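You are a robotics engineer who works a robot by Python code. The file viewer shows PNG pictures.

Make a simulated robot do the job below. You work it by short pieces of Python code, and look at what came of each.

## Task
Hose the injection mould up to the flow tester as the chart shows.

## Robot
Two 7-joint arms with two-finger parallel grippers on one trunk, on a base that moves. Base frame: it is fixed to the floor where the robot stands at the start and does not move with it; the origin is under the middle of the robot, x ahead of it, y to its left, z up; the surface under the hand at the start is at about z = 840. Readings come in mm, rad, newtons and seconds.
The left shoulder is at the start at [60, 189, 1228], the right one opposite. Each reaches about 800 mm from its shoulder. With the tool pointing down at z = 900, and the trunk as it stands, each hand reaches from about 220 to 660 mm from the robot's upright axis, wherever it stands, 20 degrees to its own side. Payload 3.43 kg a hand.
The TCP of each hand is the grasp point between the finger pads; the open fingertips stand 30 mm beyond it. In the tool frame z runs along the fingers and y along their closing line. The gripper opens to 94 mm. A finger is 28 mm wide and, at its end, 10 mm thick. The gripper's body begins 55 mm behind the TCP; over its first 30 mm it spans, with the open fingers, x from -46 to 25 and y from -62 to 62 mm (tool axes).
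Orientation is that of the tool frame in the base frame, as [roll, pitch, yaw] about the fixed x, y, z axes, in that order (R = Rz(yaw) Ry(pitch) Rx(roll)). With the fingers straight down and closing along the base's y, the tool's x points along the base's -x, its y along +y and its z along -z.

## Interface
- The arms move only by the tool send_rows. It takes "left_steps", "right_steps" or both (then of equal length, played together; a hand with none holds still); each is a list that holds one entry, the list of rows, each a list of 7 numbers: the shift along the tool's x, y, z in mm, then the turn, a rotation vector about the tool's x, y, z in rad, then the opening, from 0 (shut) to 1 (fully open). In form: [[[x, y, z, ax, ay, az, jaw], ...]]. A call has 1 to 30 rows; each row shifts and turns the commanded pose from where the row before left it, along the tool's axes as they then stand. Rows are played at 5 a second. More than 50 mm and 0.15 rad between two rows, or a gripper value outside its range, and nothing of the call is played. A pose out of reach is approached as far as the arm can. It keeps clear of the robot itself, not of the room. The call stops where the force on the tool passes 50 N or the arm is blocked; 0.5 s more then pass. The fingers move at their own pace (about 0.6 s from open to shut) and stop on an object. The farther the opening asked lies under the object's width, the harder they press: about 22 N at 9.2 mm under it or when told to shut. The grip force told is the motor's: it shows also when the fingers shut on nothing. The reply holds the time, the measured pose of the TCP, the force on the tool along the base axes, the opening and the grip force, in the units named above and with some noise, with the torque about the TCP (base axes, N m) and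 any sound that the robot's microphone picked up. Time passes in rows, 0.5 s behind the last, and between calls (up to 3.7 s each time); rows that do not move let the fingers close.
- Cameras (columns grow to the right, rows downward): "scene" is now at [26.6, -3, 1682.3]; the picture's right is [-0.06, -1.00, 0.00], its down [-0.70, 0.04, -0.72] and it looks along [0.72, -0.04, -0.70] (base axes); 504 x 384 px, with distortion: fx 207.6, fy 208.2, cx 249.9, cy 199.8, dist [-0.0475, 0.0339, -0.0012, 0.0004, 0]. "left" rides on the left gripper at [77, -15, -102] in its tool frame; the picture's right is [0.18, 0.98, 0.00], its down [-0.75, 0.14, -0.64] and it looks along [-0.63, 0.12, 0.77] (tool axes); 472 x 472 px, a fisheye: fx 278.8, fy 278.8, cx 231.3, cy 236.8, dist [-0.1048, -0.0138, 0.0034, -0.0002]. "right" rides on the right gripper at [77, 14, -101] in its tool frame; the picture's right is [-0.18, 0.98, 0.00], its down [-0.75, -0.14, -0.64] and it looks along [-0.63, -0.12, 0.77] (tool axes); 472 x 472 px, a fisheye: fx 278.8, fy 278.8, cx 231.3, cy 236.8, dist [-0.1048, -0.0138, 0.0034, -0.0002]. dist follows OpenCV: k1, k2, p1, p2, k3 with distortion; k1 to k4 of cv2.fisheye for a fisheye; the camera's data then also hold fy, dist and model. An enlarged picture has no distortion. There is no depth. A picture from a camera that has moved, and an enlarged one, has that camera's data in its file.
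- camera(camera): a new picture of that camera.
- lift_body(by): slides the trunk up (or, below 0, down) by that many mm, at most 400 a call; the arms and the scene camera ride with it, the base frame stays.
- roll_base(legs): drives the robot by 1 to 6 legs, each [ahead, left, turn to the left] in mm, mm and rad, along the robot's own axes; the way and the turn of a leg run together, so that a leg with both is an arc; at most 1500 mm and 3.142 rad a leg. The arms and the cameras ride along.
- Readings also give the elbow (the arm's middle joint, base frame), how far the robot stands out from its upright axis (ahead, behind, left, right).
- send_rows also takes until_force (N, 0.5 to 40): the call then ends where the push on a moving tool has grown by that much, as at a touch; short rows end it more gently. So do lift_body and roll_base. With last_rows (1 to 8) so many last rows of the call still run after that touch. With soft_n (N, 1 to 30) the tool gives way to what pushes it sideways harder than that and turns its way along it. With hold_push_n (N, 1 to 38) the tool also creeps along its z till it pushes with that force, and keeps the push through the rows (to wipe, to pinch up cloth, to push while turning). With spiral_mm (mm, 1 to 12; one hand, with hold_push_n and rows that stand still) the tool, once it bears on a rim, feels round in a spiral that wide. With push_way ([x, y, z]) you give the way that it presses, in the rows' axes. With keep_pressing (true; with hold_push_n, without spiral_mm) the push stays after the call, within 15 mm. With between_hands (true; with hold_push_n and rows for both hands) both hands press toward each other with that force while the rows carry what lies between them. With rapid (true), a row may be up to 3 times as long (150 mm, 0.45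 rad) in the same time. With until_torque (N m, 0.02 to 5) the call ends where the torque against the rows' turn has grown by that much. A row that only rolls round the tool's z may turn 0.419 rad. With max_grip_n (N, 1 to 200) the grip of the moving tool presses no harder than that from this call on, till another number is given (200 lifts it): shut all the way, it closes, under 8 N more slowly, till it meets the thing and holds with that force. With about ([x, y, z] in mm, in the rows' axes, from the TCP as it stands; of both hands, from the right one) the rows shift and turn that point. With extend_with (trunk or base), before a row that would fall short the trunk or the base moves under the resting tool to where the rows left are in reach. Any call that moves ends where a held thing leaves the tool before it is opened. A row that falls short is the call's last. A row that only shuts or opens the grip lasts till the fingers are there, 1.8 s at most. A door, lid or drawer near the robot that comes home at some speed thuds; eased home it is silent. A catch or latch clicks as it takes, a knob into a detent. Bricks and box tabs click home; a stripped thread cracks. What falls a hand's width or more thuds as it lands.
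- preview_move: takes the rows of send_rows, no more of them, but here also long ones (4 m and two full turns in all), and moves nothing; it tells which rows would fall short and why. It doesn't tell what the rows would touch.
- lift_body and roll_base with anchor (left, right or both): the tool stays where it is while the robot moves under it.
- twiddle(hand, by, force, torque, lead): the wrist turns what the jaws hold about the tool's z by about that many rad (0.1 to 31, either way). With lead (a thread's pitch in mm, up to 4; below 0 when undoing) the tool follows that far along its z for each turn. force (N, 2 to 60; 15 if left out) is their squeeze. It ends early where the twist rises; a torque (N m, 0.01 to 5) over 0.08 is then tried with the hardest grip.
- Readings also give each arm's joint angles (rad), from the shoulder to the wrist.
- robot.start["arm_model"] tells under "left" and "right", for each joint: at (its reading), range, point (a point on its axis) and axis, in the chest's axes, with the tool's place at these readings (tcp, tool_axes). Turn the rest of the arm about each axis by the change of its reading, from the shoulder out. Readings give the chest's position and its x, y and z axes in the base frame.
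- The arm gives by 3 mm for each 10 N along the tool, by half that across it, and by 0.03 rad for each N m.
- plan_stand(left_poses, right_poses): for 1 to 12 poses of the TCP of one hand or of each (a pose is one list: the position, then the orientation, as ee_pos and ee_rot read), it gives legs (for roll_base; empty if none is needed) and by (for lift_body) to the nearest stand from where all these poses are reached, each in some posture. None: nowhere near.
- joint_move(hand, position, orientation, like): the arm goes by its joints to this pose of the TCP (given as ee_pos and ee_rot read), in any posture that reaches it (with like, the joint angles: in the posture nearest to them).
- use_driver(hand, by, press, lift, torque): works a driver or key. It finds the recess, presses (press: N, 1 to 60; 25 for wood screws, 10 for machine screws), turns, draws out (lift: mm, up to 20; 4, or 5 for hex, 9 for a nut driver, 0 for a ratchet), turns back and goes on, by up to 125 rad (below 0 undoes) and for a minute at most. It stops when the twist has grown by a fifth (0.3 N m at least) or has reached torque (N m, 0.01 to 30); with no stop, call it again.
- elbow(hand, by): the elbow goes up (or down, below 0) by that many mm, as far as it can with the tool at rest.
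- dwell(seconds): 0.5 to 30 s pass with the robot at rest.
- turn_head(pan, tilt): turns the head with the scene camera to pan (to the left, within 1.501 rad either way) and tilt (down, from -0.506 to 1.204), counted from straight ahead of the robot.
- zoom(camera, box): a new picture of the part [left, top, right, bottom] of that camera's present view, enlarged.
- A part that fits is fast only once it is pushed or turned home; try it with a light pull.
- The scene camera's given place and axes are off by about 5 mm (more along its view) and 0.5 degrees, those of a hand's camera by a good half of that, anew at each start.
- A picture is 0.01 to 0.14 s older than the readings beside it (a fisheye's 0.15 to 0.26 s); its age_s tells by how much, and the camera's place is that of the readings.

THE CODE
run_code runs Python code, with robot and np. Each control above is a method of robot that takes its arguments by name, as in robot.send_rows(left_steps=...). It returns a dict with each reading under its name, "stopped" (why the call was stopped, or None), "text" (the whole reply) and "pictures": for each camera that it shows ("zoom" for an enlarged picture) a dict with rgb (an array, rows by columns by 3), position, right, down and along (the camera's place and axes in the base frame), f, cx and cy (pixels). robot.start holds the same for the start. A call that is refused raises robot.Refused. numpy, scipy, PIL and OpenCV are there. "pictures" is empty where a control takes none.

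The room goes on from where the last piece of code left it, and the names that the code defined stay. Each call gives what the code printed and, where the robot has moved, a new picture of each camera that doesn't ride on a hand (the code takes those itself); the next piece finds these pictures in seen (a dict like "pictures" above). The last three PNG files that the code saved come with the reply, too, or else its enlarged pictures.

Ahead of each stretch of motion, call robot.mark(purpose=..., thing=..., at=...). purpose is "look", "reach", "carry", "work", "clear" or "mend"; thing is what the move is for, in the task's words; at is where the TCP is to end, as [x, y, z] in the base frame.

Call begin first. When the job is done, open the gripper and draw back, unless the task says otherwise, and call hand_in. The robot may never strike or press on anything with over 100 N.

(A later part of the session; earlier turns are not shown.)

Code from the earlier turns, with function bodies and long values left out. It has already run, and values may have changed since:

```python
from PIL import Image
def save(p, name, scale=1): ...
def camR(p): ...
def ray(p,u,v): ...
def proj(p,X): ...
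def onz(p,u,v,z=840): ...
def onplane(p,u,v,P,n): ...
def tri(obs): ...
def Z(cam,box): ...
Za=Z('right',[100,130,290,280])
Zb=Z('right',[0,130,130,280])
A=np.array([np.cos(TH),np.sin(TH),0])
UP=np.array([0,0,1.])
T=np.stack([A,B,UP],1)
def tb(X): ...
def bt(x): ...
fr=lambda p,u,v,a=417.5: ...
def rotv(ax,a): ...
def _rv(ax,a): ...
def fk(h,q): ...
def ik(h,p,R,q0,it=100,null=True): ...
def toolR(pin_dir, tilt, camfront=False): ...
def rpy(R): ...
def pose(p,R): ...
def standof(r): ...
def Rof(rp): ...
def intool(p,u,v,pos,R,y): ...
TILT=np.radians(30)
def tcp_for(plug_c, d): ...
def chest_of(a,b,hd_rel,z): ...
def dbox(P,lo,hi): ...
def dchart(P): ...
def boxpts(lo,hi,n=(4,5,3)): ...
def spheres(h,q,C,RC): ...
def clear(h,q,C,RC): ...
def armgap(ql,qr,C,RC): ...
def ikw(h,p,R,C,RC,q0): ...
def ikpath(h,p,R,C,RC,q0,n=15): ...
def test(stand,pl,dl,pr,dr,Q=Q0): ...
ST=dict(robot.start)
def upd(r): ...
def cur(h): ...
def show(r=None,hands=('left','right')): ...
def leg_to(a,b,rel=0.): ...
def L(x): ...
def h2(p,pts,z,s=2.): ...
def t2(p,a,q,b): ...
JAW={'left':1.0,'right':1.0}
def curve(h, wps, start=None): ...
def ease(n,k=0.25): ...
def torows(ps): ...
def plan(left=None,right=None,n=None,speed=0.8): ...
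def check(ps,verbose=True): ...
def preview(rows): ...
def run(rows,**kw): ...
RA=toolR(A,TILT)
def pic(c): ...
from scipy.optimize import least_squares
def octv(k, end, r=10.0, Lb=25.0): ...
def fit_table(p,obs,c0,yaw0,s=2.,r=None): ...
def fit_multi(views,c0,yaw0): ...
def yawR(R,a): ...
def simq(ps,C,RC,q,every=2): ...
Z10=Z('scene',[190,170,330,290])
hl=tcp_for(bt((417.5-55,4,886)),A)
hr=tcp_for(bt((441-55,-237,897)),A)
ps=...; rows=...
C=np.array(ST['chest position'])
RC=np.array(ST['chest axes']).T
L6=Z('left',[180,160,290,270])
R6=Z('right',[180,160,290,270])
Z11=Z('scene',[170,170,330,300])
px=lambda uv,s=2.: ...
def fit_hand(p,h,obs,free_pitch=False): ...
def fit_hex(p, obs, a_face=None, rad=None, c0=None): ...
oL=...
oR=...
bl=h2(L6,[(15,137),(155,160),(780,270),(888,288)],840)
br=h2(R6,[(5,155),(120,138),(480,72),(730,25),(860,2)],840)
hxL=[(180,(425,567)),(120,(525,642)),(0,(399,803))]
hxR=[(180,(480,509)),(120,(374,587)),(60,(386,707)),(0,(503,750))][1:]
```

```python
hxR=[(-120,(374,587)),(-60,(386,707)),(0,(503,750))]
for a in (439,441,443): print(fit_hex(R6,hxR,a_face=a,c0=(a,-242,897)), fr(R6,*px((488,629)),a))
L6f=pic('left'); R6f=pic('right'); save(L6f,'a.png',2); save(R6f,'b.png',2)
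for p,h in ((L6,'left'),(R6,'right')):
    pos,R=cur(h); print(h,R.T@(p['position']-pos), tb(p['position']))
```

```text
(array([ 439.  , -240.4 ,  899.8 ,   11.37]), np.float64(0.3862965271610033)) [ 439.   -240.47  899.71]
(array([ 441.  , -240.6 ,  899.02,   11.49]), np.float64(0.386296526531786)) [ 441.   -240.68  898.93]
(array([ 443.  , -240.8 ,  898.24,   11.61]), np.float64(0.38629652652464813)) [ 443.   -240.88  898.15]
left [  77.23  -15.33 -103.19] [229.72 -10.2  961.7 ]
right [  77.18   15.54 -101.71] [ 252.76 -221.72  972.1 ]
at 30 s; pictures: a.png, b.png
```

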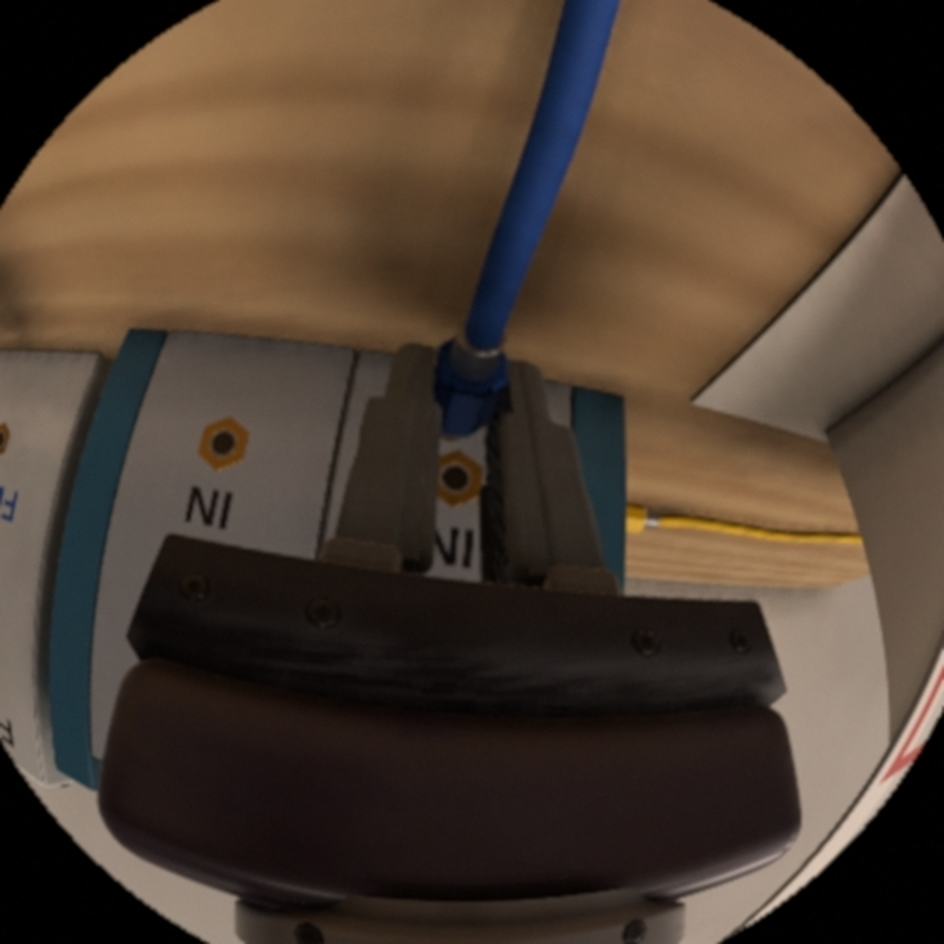

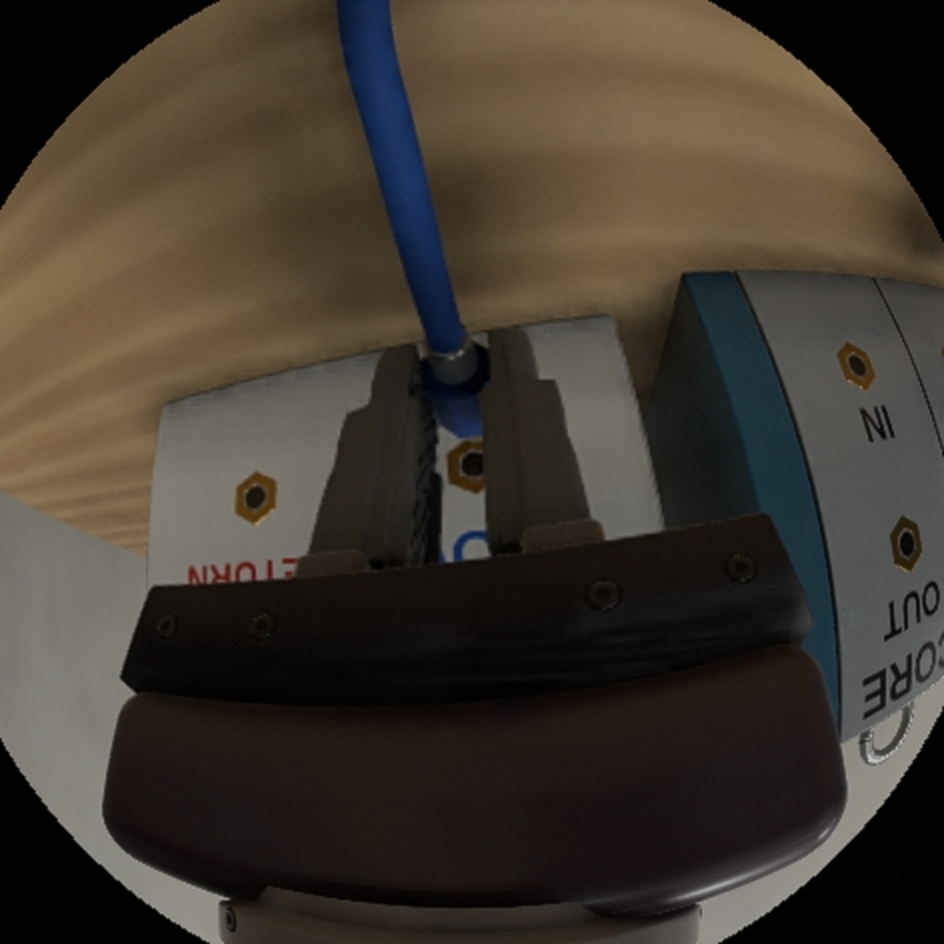

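```python
X,e=tri([(L6f,*px((224,443))),(R6f,*px((856,366)))]); print('coreIN',tb(X),e)
for a in (420,423): print(a,fr(L6f,*px((224,443)),a),fr(L6,*px((412,683)),a))
print(fr(R6f,*px((256,497)),442), fr(R6f,*px((856,366)),419),fr(R6f,*px((906,543)),419))
def moveby(h,d_tb,jaw=None): 
    p,R=cur(h); return [(p+bt(d_tb),None,jaw)]
pl,_=cur('left'); pr,_=cur('right')
rows,ps=plan(left=[(pl+bt((14,6.5,3.4)),None,None),(pl+bt((25,7.4,3.8)),None,None)],right=[(pr+bt((9,-4.1,1.6)),None,None),(pr+bt((17,-4.7,1.8)),None,None)],n=4)
r=run(rows)
def line(h,d_tb,n,jaw=None):
    p,R=cur(h); v=R.T@bt(d_tb)/n; return [L(np.r_[v,0,0,0,JAW[h] if jaw is None else jaw]) for _ in range(n)]
robot.mark(purpose='work',thing='blue hose plug into cavity IN',at=L(cur('left')[0]+A*23))
r=run({'left':line('left',(30,0,0),8)},until_force=15)
L7=Z('left',[180,160,290,270]); save(L7,'a.png',2); save(Z('right',[330,100,472,260]),'b.png',2)
```

```text
coreIN [418.03 -77.94 890.02] [1.4, 1.4]
420 [420.   -78.3  890.82] [420.    11.68 891.18]
423 [423.   -79.38 889.7 ] [423.    12.03 890.07]
[ 442.   -331.82  897.86] [419.   -76.76 887.91] [419.   -76.28 963.59]
stopped: None | t 31.0
  > left joints allow a turn about the tool's z of: [3.491, -2.618]
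  > right joints allow a turn about the tool's z of: [2.618, -3.316]
left abz [372.79  13.19 912.9 ] zax [ 0.5   0.   -0.87] F [0.2  1.46 0.2 ] w 17.9 g 22.3 q [-0.13  0.82  0.33  1.27 -0.32  0.21  0.43]
right abz [ 388.26 -241.2   923.5 ] zax [ 0.5   0.   -0.87] F [-0.83 -0.63 -1.  ] w 17.6 g 22.2 q [-0.12  0.92  0.14  1.32 -0.25  0.25  0.35]
stand [-268.03 -112.06] 0.3 chest z 1129.3
stopped: stopped in row 6 (left hand): the force on the tool changed by as much as was asked; the commanded pose now lies on the row's line, as far along as the tool got | t 32.6
  > left joints allow a turn about the tool's z of: [3.316, -2.618]
  > stopped in row 6 (left hand): the force on the tool changed by as much as was asked; the commanded pose now lies on the row's line, as far along as the tool got
left abz [378.7   11.66 912.3 ] zax [ 0.49  0.   -0.87] F [-2.97 -0.04 -1.6 ] w 17.9 g 22.2 q [-0.13  0.86  0.29  1.24 -0.27  0.25  0.37]
right abz [ 388.04 -241.18  923.6 ] zax [ 0.5   0.   -0.87] F [-0.35  0.08 -0.3 ] w 17.6 g 21.9 q [-0.12  0.92  0.14  1.32 -0.25  0.25  0.35]
stand [-267.93 -112.03] 0.3 chest z 1129.2
at 33 s; pictures: scene, a.png, b.png
```

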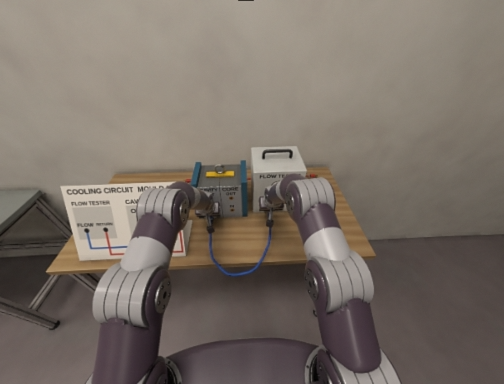

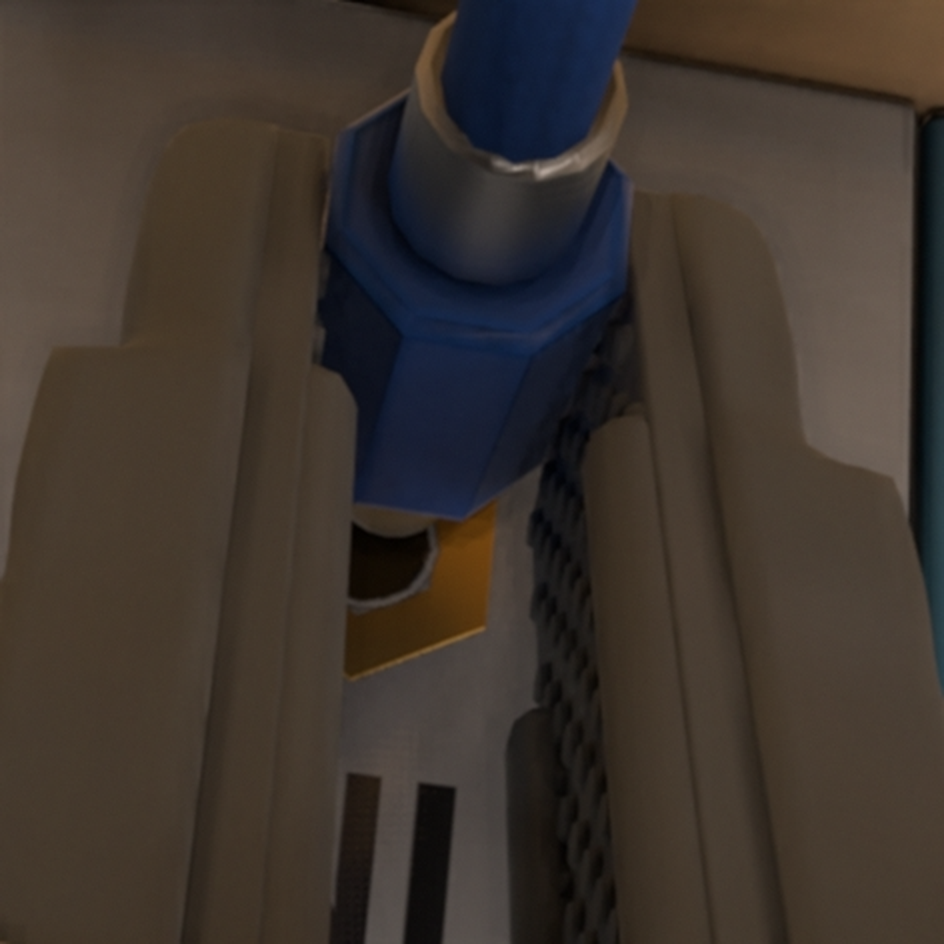

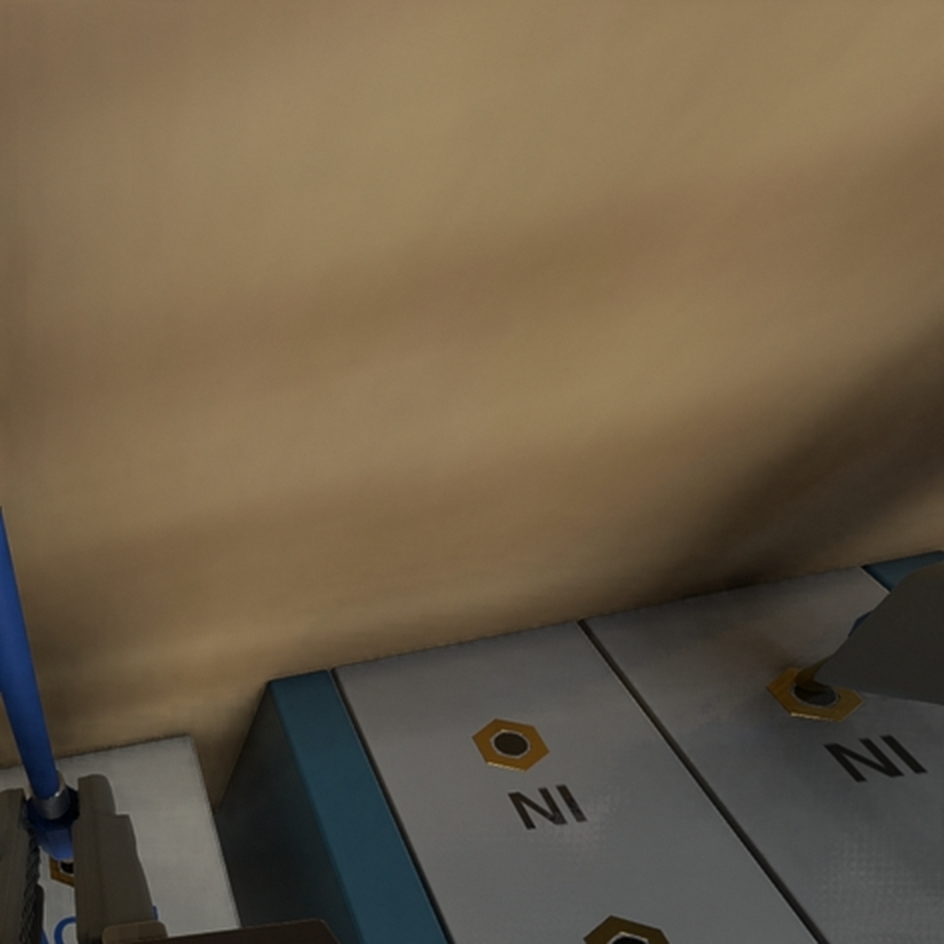

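```python
Rz=Z('right',[425,195,472,242]); save(Rz,'b.png',2)
Lz=Z('left',[205,205,255,255]); save(Lz,'a.png',2)
oL7=[(3,-1,(401,338)),(2,-1,(531,358)),(2,1,(464,519)),(5,-1,(338,133)),(0,-1,(633,182)),(1,-1,(627,290)),(4,-1,(326,250))]
c,Rp,rel,pit,e=fit_hand(L7,'left',oL7); print(tb(c),rel,e)
print(h2(L7,[(630,50),(912,100)],840))
hx7=[(120,(496,501)),(60,(486,629)),(0,(350,680))]
for a in (420,423): print(fit_hex(L7,hx7,a_face=a,c0=(a,11,886)))
for d in (24,26,28,30): print(d,proj(L7,c+Rp[:,0]*d)*2)
```

```text
[391.91  13.38 888.21] [ 13.54   1.62 -23.92] 1.2121100005805059
[array([425.5 ,  31.24, 840.  ]), array([425.51,  57.17, 840.  ])]
(array([420.  ,  12.29, 893.33,  11.06]), np.float64(0.8223360166018749))
(array([423.  ,  12.57, 892.  ,  11.27]), np.float64(0.8223360273103745))
24 [395.53 460.45]
26 [391.78 471.3 ]
28 [388.1  481.92]
30 [384.5  492.32]
at 33 s; pictures: b.png, a.png
```

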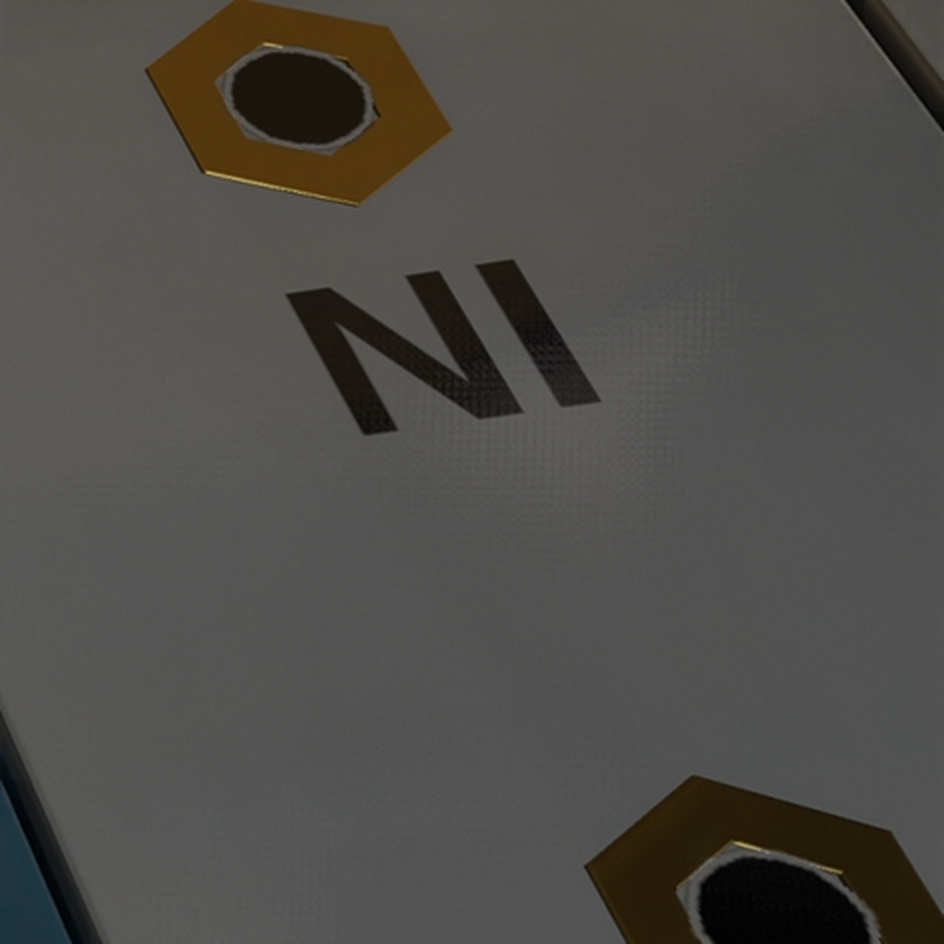

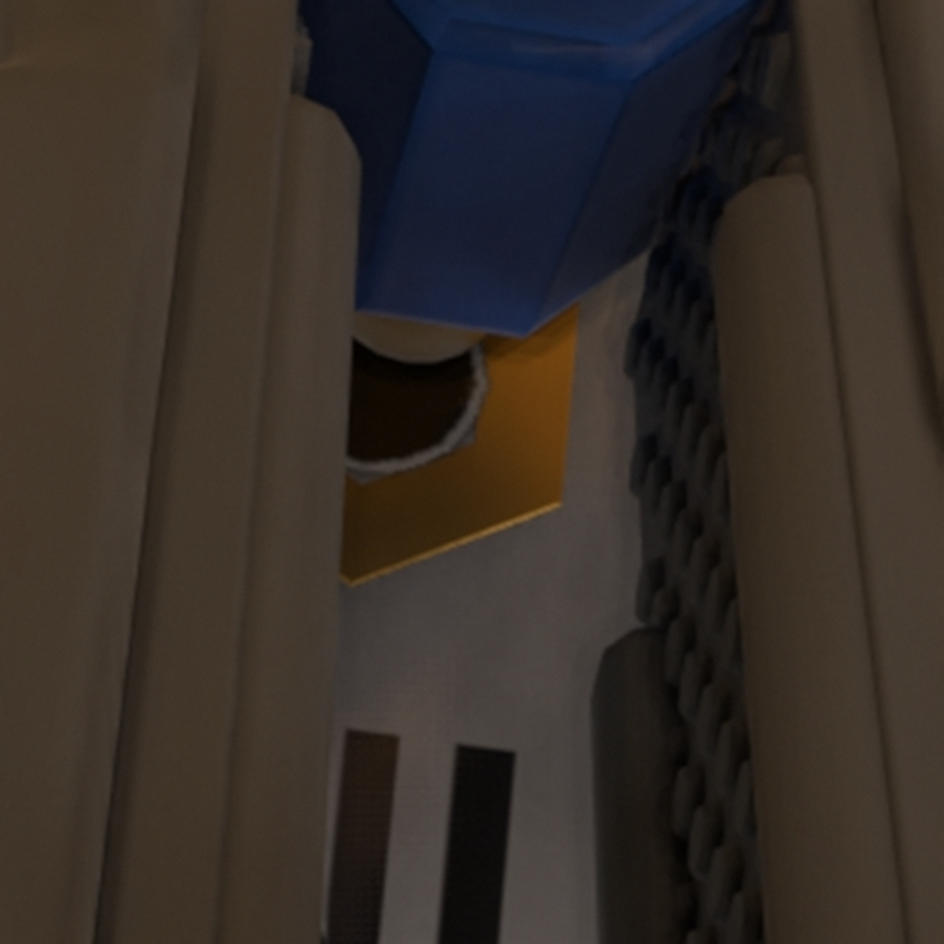

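```python
c_=proj(R6f,bt((415,12,890))); print(c_)
Rz=Z('right',[448,190,472,214]) if False else None
p=pic('right'); c_=proj(p,bt((412,12,890))); print(c_)
Rz=Z('right',[int(min(c_[0]-15,442)),int(c_[1]-15),472,int(c_[1]+15)]); save(Rz,'b.png',2)
print(proj(Rz,bt((418,12,890)))*2)
```

```text
[477.04 180.77]
[484.82 170.48]
[1244.    396.34]
at 33 s; pictures: b.png
```

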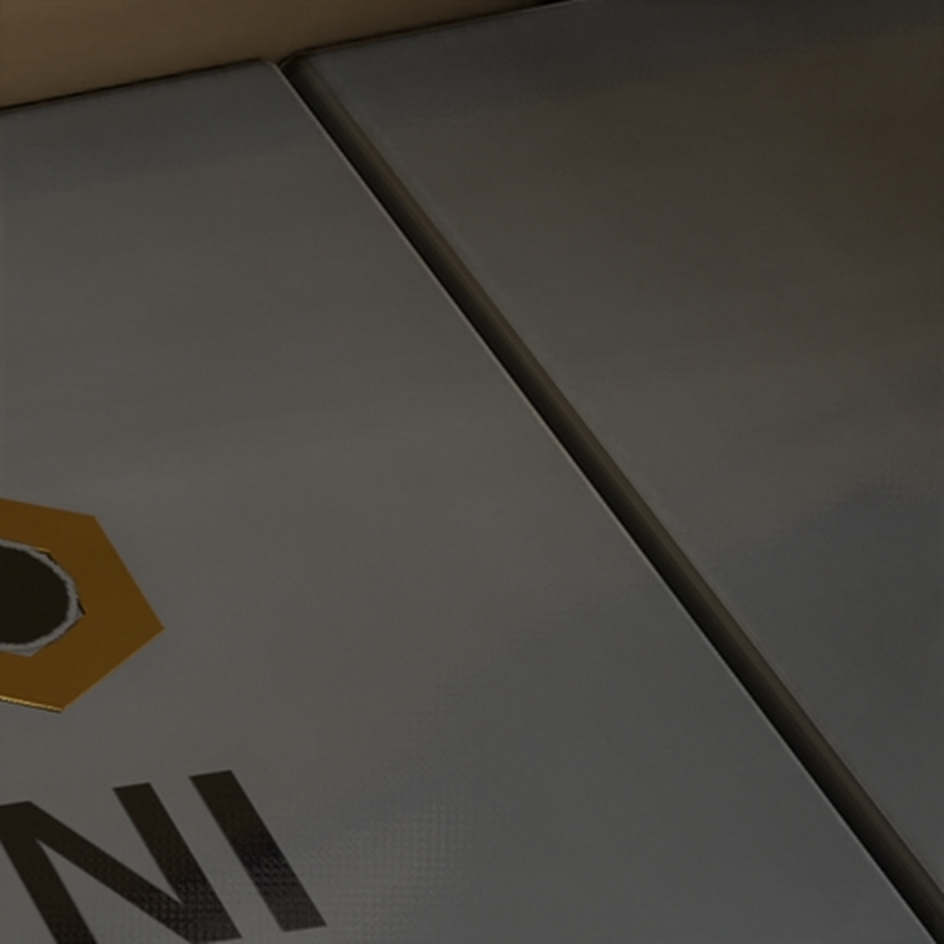

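```python
robot.mark(purpose='work',thing='blue hose plug into cavity IN',at=L(cur('left')[0]+A*16+UP*3.6))
rows=line('left',(-1.5,-1.1,3.6),1)+line('left',(0,0,0),1)+line('left',(26,0,0),8)
r=run({'left':rows},until_force=18)
L8=Z('left',[180,160,290,270]); save(L8,'a.png',2)
```

```text
stopped: stopped in row 10 (left hand): the force on the tool changed by as much as was asked; the commanded pose now lies on the row's line, as far along as the tool got | t 35.0
  > left joints allow a turn about the tool's z of: [3.316, -2.618]
  > stopped in row 10 (left hand): the force on the tool changed by as much as was asked; the commanded pose now lies on the row's line, as far along as the tool got
left abz [390.98  11.66 916.6 ] zax [ 0.48  0.   -0.88] F [-4.65  0.72 -0.8 ] w 17.9 g 22.0 q [-0.13  0.91  0.25  1.18 -0.2   0.31  0.3 ]
right abz [ 388.22 -241.11  923.5 ] zax [ 0.5   0.   -0.87] F [-0.83  1.08  0.3 ] w 17.6 g 22.1 q [-0.12  0.92  0.14  1.32 -0.25  0.25  0.35]
stand [-267.84 -111.99] 0.3 chest z 1129.2
at 35 s; pictures: scene, a.png
```

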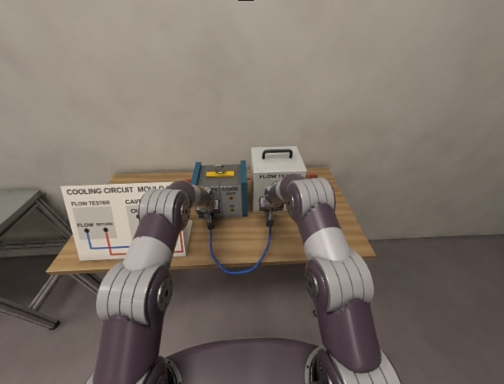

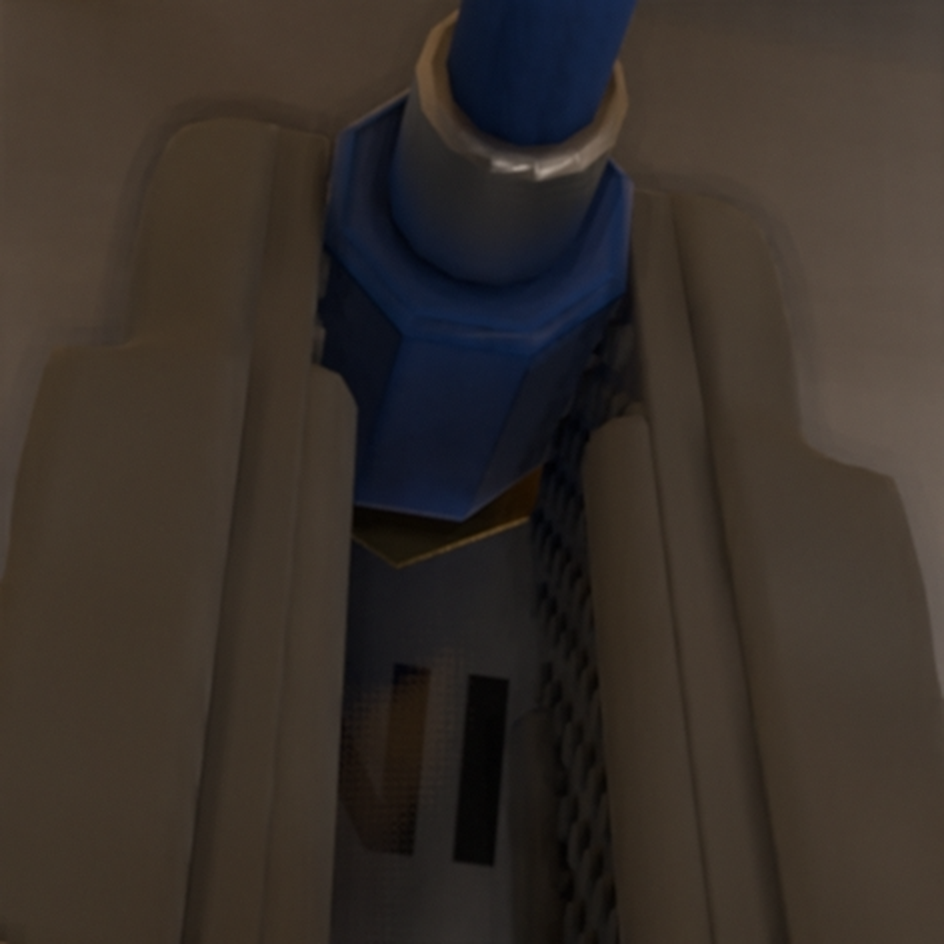

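```python
print(r['text'])
R7=Z('right',[180,160,290,270]); save(R7,'b.png',2)
Lz=Z('left',[215,205,265,255]); save(Lz,'a.png',2)
oL8=[(3,-1,(402,339)),(2,-1,(531,358)),(2,1,(464,520)),(5,-1,(338,133)),(0,-1,(633,182)),(1,-1,(627,290)),(4,-1,(326,250))]
c,Rp,rel,pit,e=fit_hand(L8,'left',oL8); print(tb(c),rel,e)
for uv in [(633,192),(529,540),(545,462)]:
    print(uv,Rp.T@(onplane(L8,*px(uv),c+Rp[:,1]*9.0,Rp[:,1])-c))
for uv in [(399,568)]: print([Rp.T@(onplane(L8,*px(uv),c+Rp[:,0]*d,Rp[:,0])-c) for d in (14,16,18)])
```

```text
t: 35.0
left_ee_pos: [370.3, -126.0, 916.6]
left_ee_rot: [3.138, 0.501, 2.781]
left_ft_force: [-4.1, 2.3, -0.8]
left_wrist_torque: [0.09, 0.05, -0.01]
left_grip_width: 17.9
left_finger_force: 22.0
left_joint angles: [-0.131, 0.906, 0.25, 1.182, -0.204, 0.311, 0.304]
left_elbow: [76.8, 8.6, 1261.4]
right_ee_pos: [279.2, -361.8, 923.5]
right_ee_rot: [3.139, 0.523, 2.784]
right_ft_force: [-0.4, 1.3, 0.3]
right_wrist_torque: [0.01, -0.01, -0.01]
right_grip_width: 17.6
right_finger_force: 22.1
right_joint angles: [-0.122, 0.92, 0.136, 1.321, -0.248, 0.25, 0.353]
right_elbow: [-27.7, -279.1, 1273.8]
left joints allow a turn about the tool's z of: [3.316, -2.618]
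trunk travel left (down, up): [-702.0, 288.0]
robot x, y, heading: [-290.1, -11.1, -0.352]
stands out: [687.0, 251.0, 262.0, 262.0]
chest position: [-289.3, -14.5, 1129.2]
chest axes: [[0.9384, -0.3456, -0.0022], [0.3456, 0.9384, 0.0], [0.0021, -0.0007, 1.0]]
head pan, tilt: [-0.059, 0.771]
stopped in row 10 (left hand): the force on the tool changed by as much as was asked; the commanded pose now lies on the row's line, as far along as the tool got
[402.26  10.17 891.37] [ 11.86  -1.56 -24.96] 1.1920744068566713
(633, 192) [-13.22   9.    -2.68]
(529, 540) [14.37  9.    9.05]
(545, 462) [10.44  9.    4.74]
[array([14.  ,  0.01, 12.8 ]), array([16.  ,  0.21, 11.96]), array([18.  ,  0.42, 11.12])]
at 35 s; pictures: b.png, a.png
```

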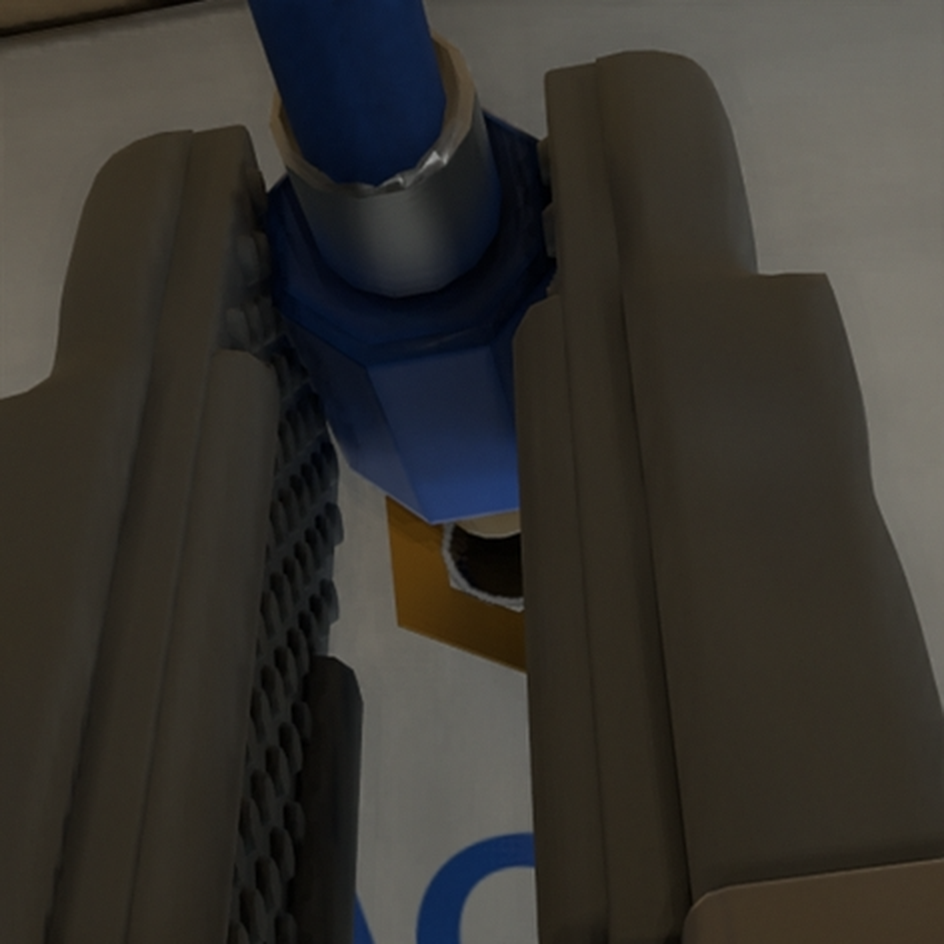

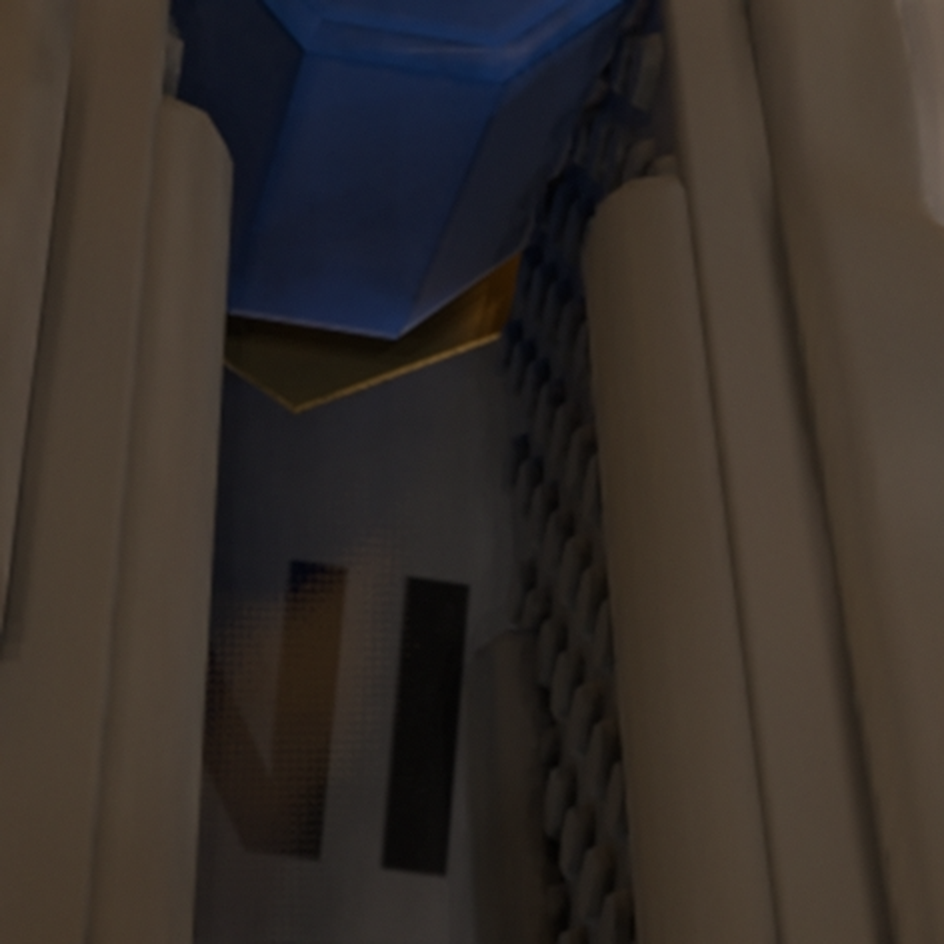

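```python
oR7=[(3,-1,(370,367)),(2,-1,(489,347)),(3,1,(431,523)),(4,1,(350,468)),(4,-1,(272,305)),(5,-1,(268,197)),(0,-1,(540,142))]
c,Rp,rel,pit,e=fit_hand(R7,'right',oR7); print(tb(c),rel,e, h2(R7,[(5,37),(130,8)],840))
def onface(p,uv,c,d): return tb(onplane(p,*px(uv),c+A*d,A)-c)
for d in (34,36,38): print(d, onface(R7,(398,625),c,d)-np.array([0,-10,5.77]), onface(R7,(521,611),c,d)-np.array([0,0,6.0]),onface(R7,(451,586),c,d)-np.array([0,-5.2,3.0]))
c6,_,_,_,_=fit_hand(R6,'right',oR); print('R6 inner top',onface(R6,(496,693),c6,54)-onface(R6,(488,629),c6,54), onface(R6,(434,670),c6,54)-onface(R6,(488,629),c6,54),onface(R6,(488,629),c6,54))
Rw=Z('right',[330,100,472,260]); save(Image.fromarray(Rw['rgb']).crop((340,270,472,402)).resize((792,792),Image.BICUBIC).__array__(),'b.png')
```

```text
[ 404.77 -240.37  898.08] [ 16.56   0.66 -25.41] 1.9689462402555382 [array([ 442.27, -282.73,  840.  ]), array([ 441.42, -270.29,  840.  ])]
34 [34.    0.01  2.36] [34.    0.06  2.51] [34.   -0.16  2.45]
36 [36.   -0.28  1.57] [36.   -0.11  1.72] [36.   -0.39  1.62]
38 [38.   -0.56  0.77] [38.   -0.28  0.93] [38.   -0.63  0.8 ]
R6 inner top [-0.    0.08  6.15] [-0.   -5.24  3.14] [54.   -4.73  1.85]
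Traceback (most recent call last):
  File "code36", line 7, in <module>
    Rw=Z('right',[330,100,472,260]); save(Image.fromarray(Rw['rgb']).crop((340,270,472,402)).resize((792,792),Image.BICUBIC).__array__(),'b.png')
                                          ^^^^^^^^^^^^^^^^^^^^^^^^^^^^^^^^^^^^^^^^^^^^^^^^^^^^^^^^^^^^^^^^^^^^^^^^^^^^^^^^^^^^^^^^^^^^
AttributeError: 'Image' object has no attribute '__array__'
at 35 s; pictures: 119_zoom.png
```

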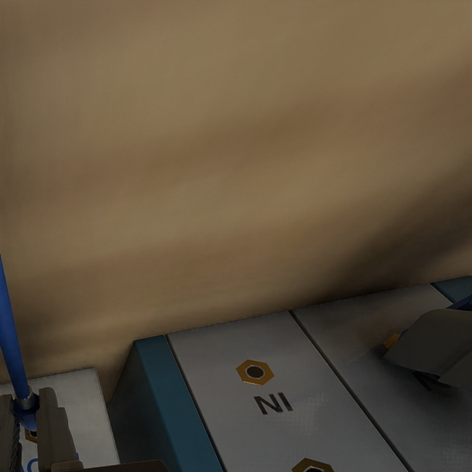

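```python
robot.mark(purpose='work',thing='blue hose plug into FLOW',at=L(cur('right')[0]+A*23+UP*1.6))
rows=line('right',(2,-0.4,1.7),1)+line('right',(36,0,0),10)
r=run({'right':rows},until_force=25)
R8=Z('right',[180,160,290,270]); save(R8,'b.png',2)
```

```text
stopped: stopped in row 11 (right hand): the force on the tool changed by as much as was asked; the commanded pose now lies on the row's line, as far along as the tool got | t 37.8
  > right joints allow a turn about the tool's z of: [2.618, -3.316]
  > heard: snap
  > stopped in row 11 (right hand): the force on the tool changed by as much as was asked; the commanded pose now lies on the row's line, as far along as the tool got
left abz [390.85  11.72 916.6 ] zax [ 0.48  0.   -0.88] F [-7.09  0.12 -1.1 ] w 17.9 g 22.1 q [-0.13  0.91  0.25  1.18 -0.2   0.31  0.3 ]
right abz [ 408.96 -240.62  924.  ] zax [ 0.48 -0.   -0.88] F [-3.89 -0.17  0.6 ] w 17.6 g 21.6 q [-0.12  1.02  0.07  1.18 -0.16  0.37  0.26]
stand [-267.93 -112.03] 0.3 chest z 1129.1
at 38 s; pictures: scene, b.png
```

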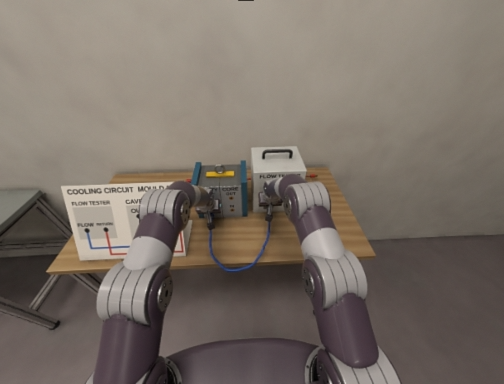

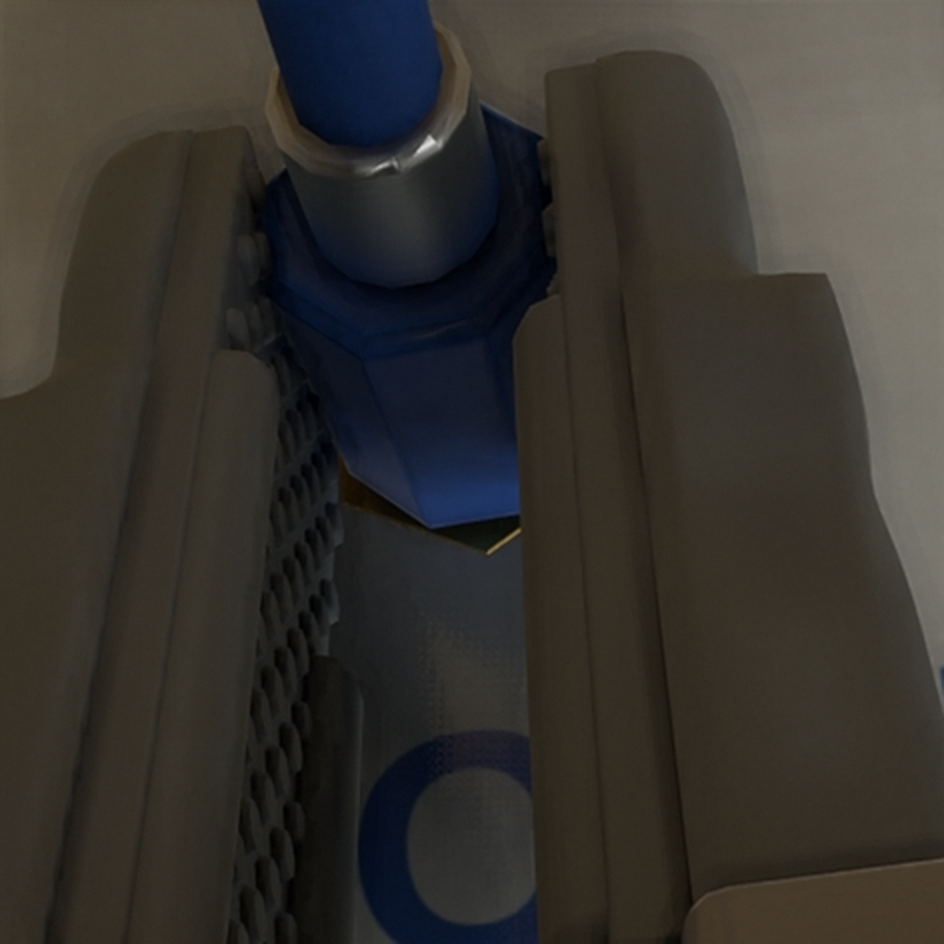

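```python
robot.mark(purpose='work',thing='blue hose plug into cavity IN',at=L(cur('left')[0]+A*3))
r=run({'left':line('left',(16,0,0),5)},until_force=22)
L9=Z('left',[180,160,290,270]); save(L9,'a.png',2)
```

```text
stopped: stopped in row 4 (left hand): the force on the tool changed by as much as was asked; the commanded pose now lies on the row's line, as far along as the tool got | t 39.1
  > left joints allow a turn about the tool's z of: [3.316, -2.618]
  > stopped in row 4 (left hand): the force on the tool changed by as much as was asked; the commanded pose now lies on the row's line, as far along as the tool got
left abz [391.16  11.73 917.1 ] zax [ 0.47  0.   -0.88] F [-9.54  1.24 -1.6 ] w 17.9 g 22.2 q [-0.13  0.92  0.24  1.16 -0.18  0.34  0.28]
right abz [ 408.68 -240.72  923.9 ] zax [ 0.49  0.   -0.87] F [-7.16  0.31  0.3 ] w 17.6 g 22.2 q [-0.12  1.02  0.08  1.18 -0.16  0.36  0.26]
stand [-268.03 -112.06] 0.3 chest z 1128.8
at 39 s; pictures: scene, a.png
```

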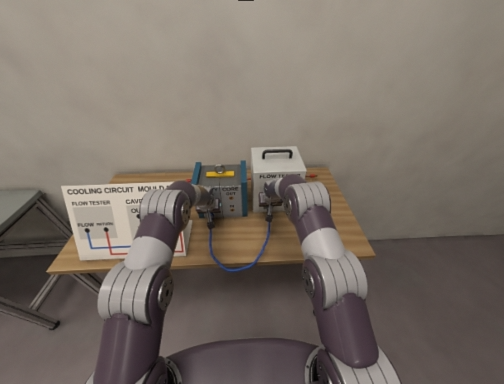

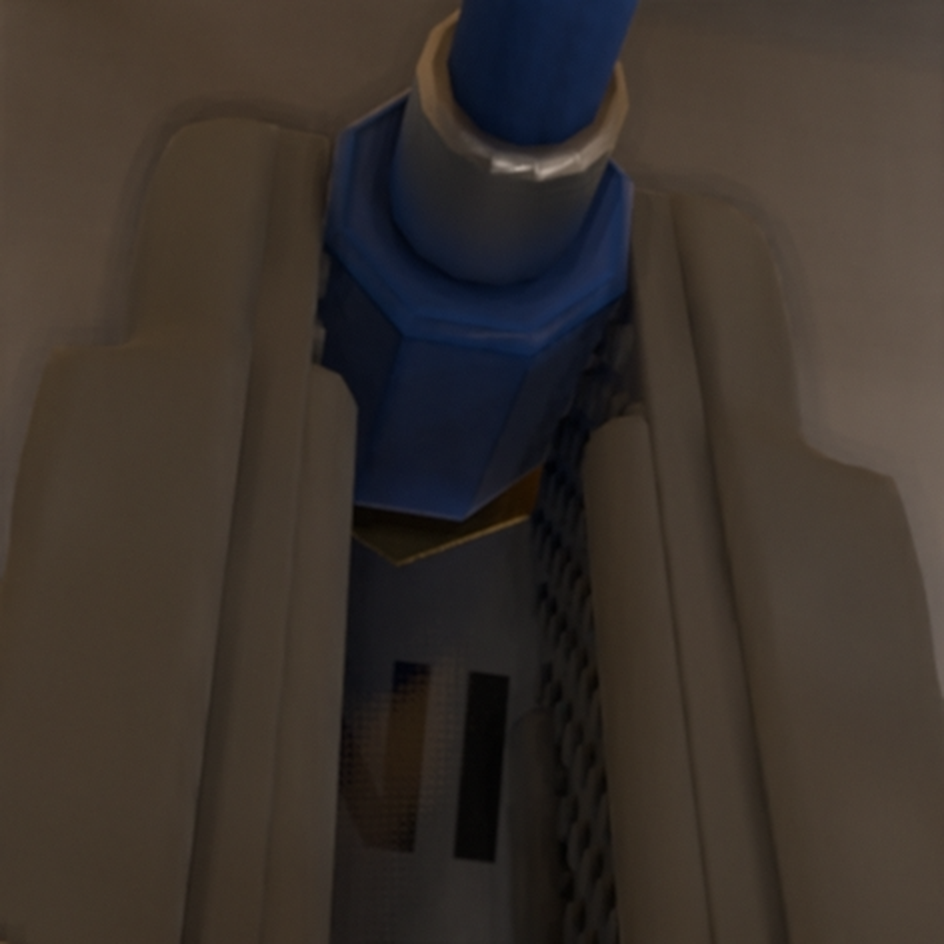

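```python
robot.mark(purpose='mend',thing='blue hose plug at cavity IN',at=L(cur('left')[0]-A*6-UP*2.5))
rows=line('left',(-2.5,0,0),1,0.)+line('left',(0,0,0),2,0.27)+line('left',(-6.5,0,-2.5),2,0.27)+line('left',(0,0,0),1,0.27)+line('left',(0,0,0),2,0.)
r=run({'left':rows})
L9=Z('left',[180,160,290,270]); save(L9,'a.png',2)
```

```text
stopped: None | t 42.0
  > left joints allow a turn about the tool's z of: [3.316, -2.618]
left abz [384.16  10.18 912.4 ] zax [ 0.49 -0.   -0.87] F [-2.26 -0.52  2.3 ] w 17.5 g 21.9 q [-0.13  0.88  0.28  1.21 -0.24  0.27  0.34]
right abz [ 408.68 -240.72  923.9 ] zax [ 0.49  0.   -0.87] F [-6.79  0.45  0.6 ] w 17.6 g 21.8 q [-0.12  1.02  0.08  1.19 -0.16  0.35  0.26]
stand [-268.16 -112.  ] 0.3 chest z 1129.4
at 42 s; pictures: scene, a.png
```

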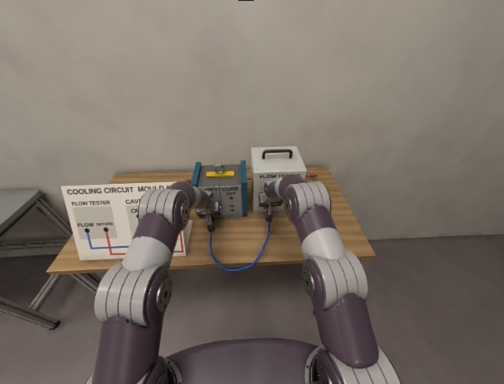

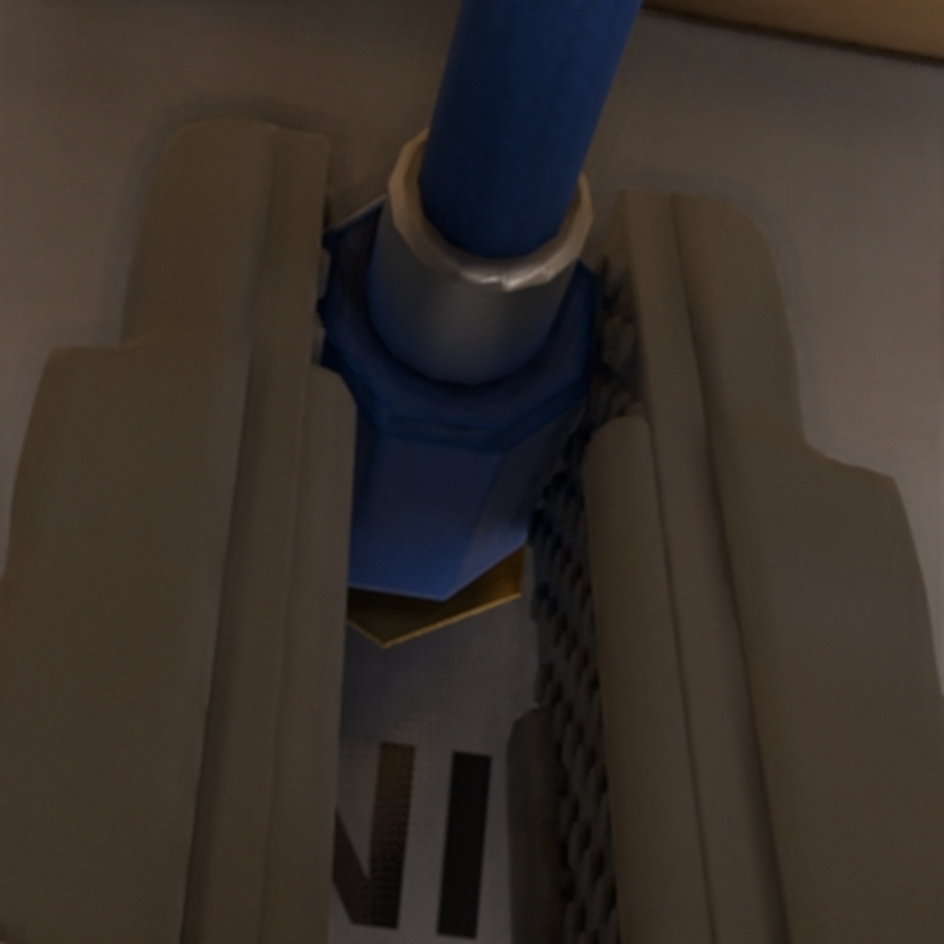

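```python
robot.mark(purpose='work',thing='blue hose plug into cavity IN',at=L(cur('left')[0]+A*4))
r=run({'left':line('left',(18,0,0),5)},until_force=24)
L9=Z('left',[180,160,290,270]); save(L9,'a.png',2)
```

```text
stopped: stopped in row 5 (left hand): the force on the tool changed by as much as was asked; the commanded pose now lies on the row's line, as far along as the tool got | t 43.7
  > left joints allow a turn about the tool's z of: [3.316, -2.618]
  > heard: snap
  > stopped in row 5 (left hand): the force on the tool changed by as much as was asked; the commanded pose now lies on the row's line, as far along as the tool got
left abz [390.   11.4 911. ] zax [ 0.47  0.   -0.88] F [-3.59  0.47  1.5 ] w 17.7 g 22.2 q [-0.13  0.92  0.25  1.17 -0.2   0.32  0.3 ]
right abz [ 408.72 -240.81  923.9 ] zax [ 0.49  0.   -0.87] F [-7.56 -0.05  3.1 ] w 17.6 g 22.1 q [-0.12  1.02  0.08  1.18 -0.16  0.36  0.26]
stand [-267.93 -112.03] 0.3 chest z 1128.7
at 44 s; pictures: scene, a.png
```

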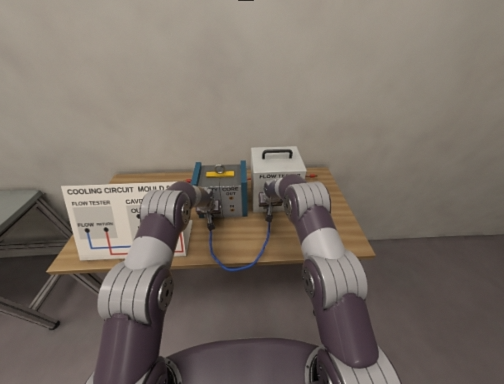

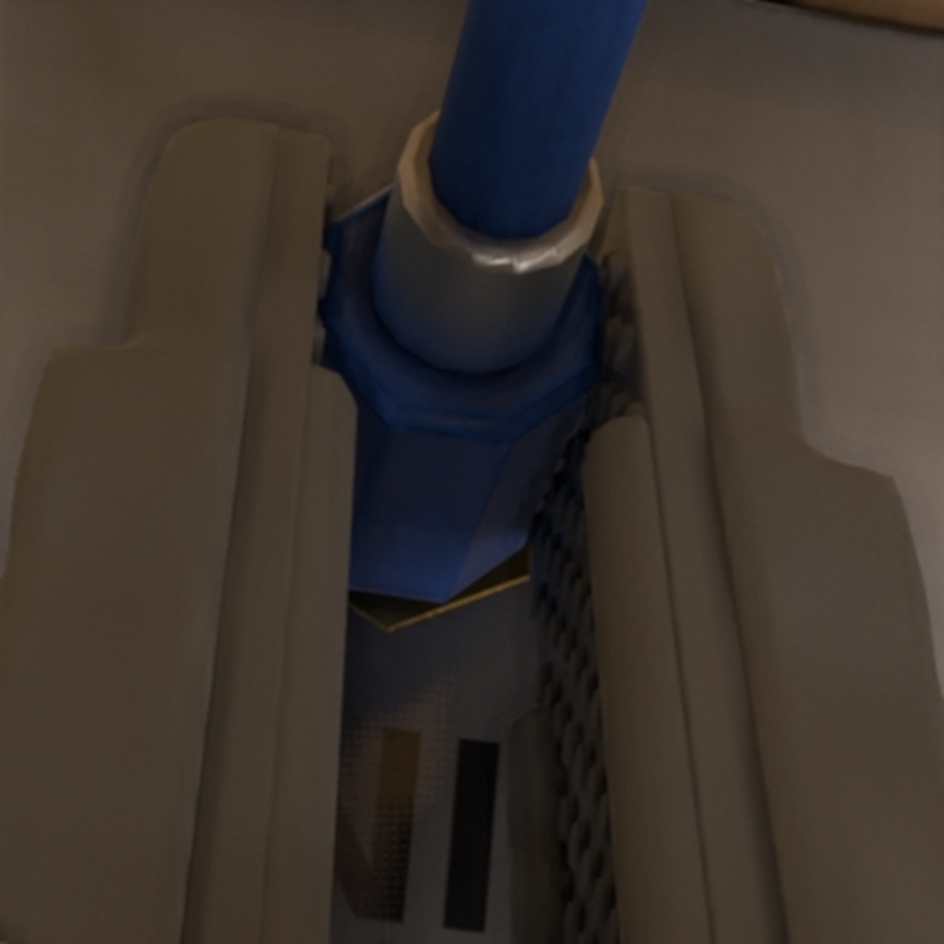

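```python
robot.mark(purpose='work',thing='light pull on both blue plugs',at=L(cur('left')[0]-A*2))
r=run({'left':line('left',(-4.5,0,0),2)+line('left',(0,0,0),2),'right':line('right',(-6,0,0),2)+line('right',(0,0,0),2)})
save(Z('left',[180,160,290,270]),'a.png',1); save(Z('right',[180,160,290,270]),'b.png',1)
```

```text
stopped: None | t 44.7
  > left joints allow a turn about the tool's z of: [3.316, -2.618]
  > right joints allow a turn about the tool's z of: [2.618, -3.316]
left abz [387.96  11.17 910.5 ] zax [ 0.49  0.   -0.87] F [ 3.46 -0.41  0.5 ] w 17.7 g 21.6 q [-0.13  0.89  0.27  1.2  -0.23  0.28  0.33]
right abz [ 408.5  -240.79  923.6 ] zax [ 0.5   0.   -0.87] F [4.48 0.29 1.  ] w 17.6 g 22.0 q [-0.12  1.    0.09  1.21 -0.18  0.33  0.28]
stand [-267.81 -112.09] 0.3 chest z 1129.1
at 45 s; pictures: scene, a.png, b.png
```

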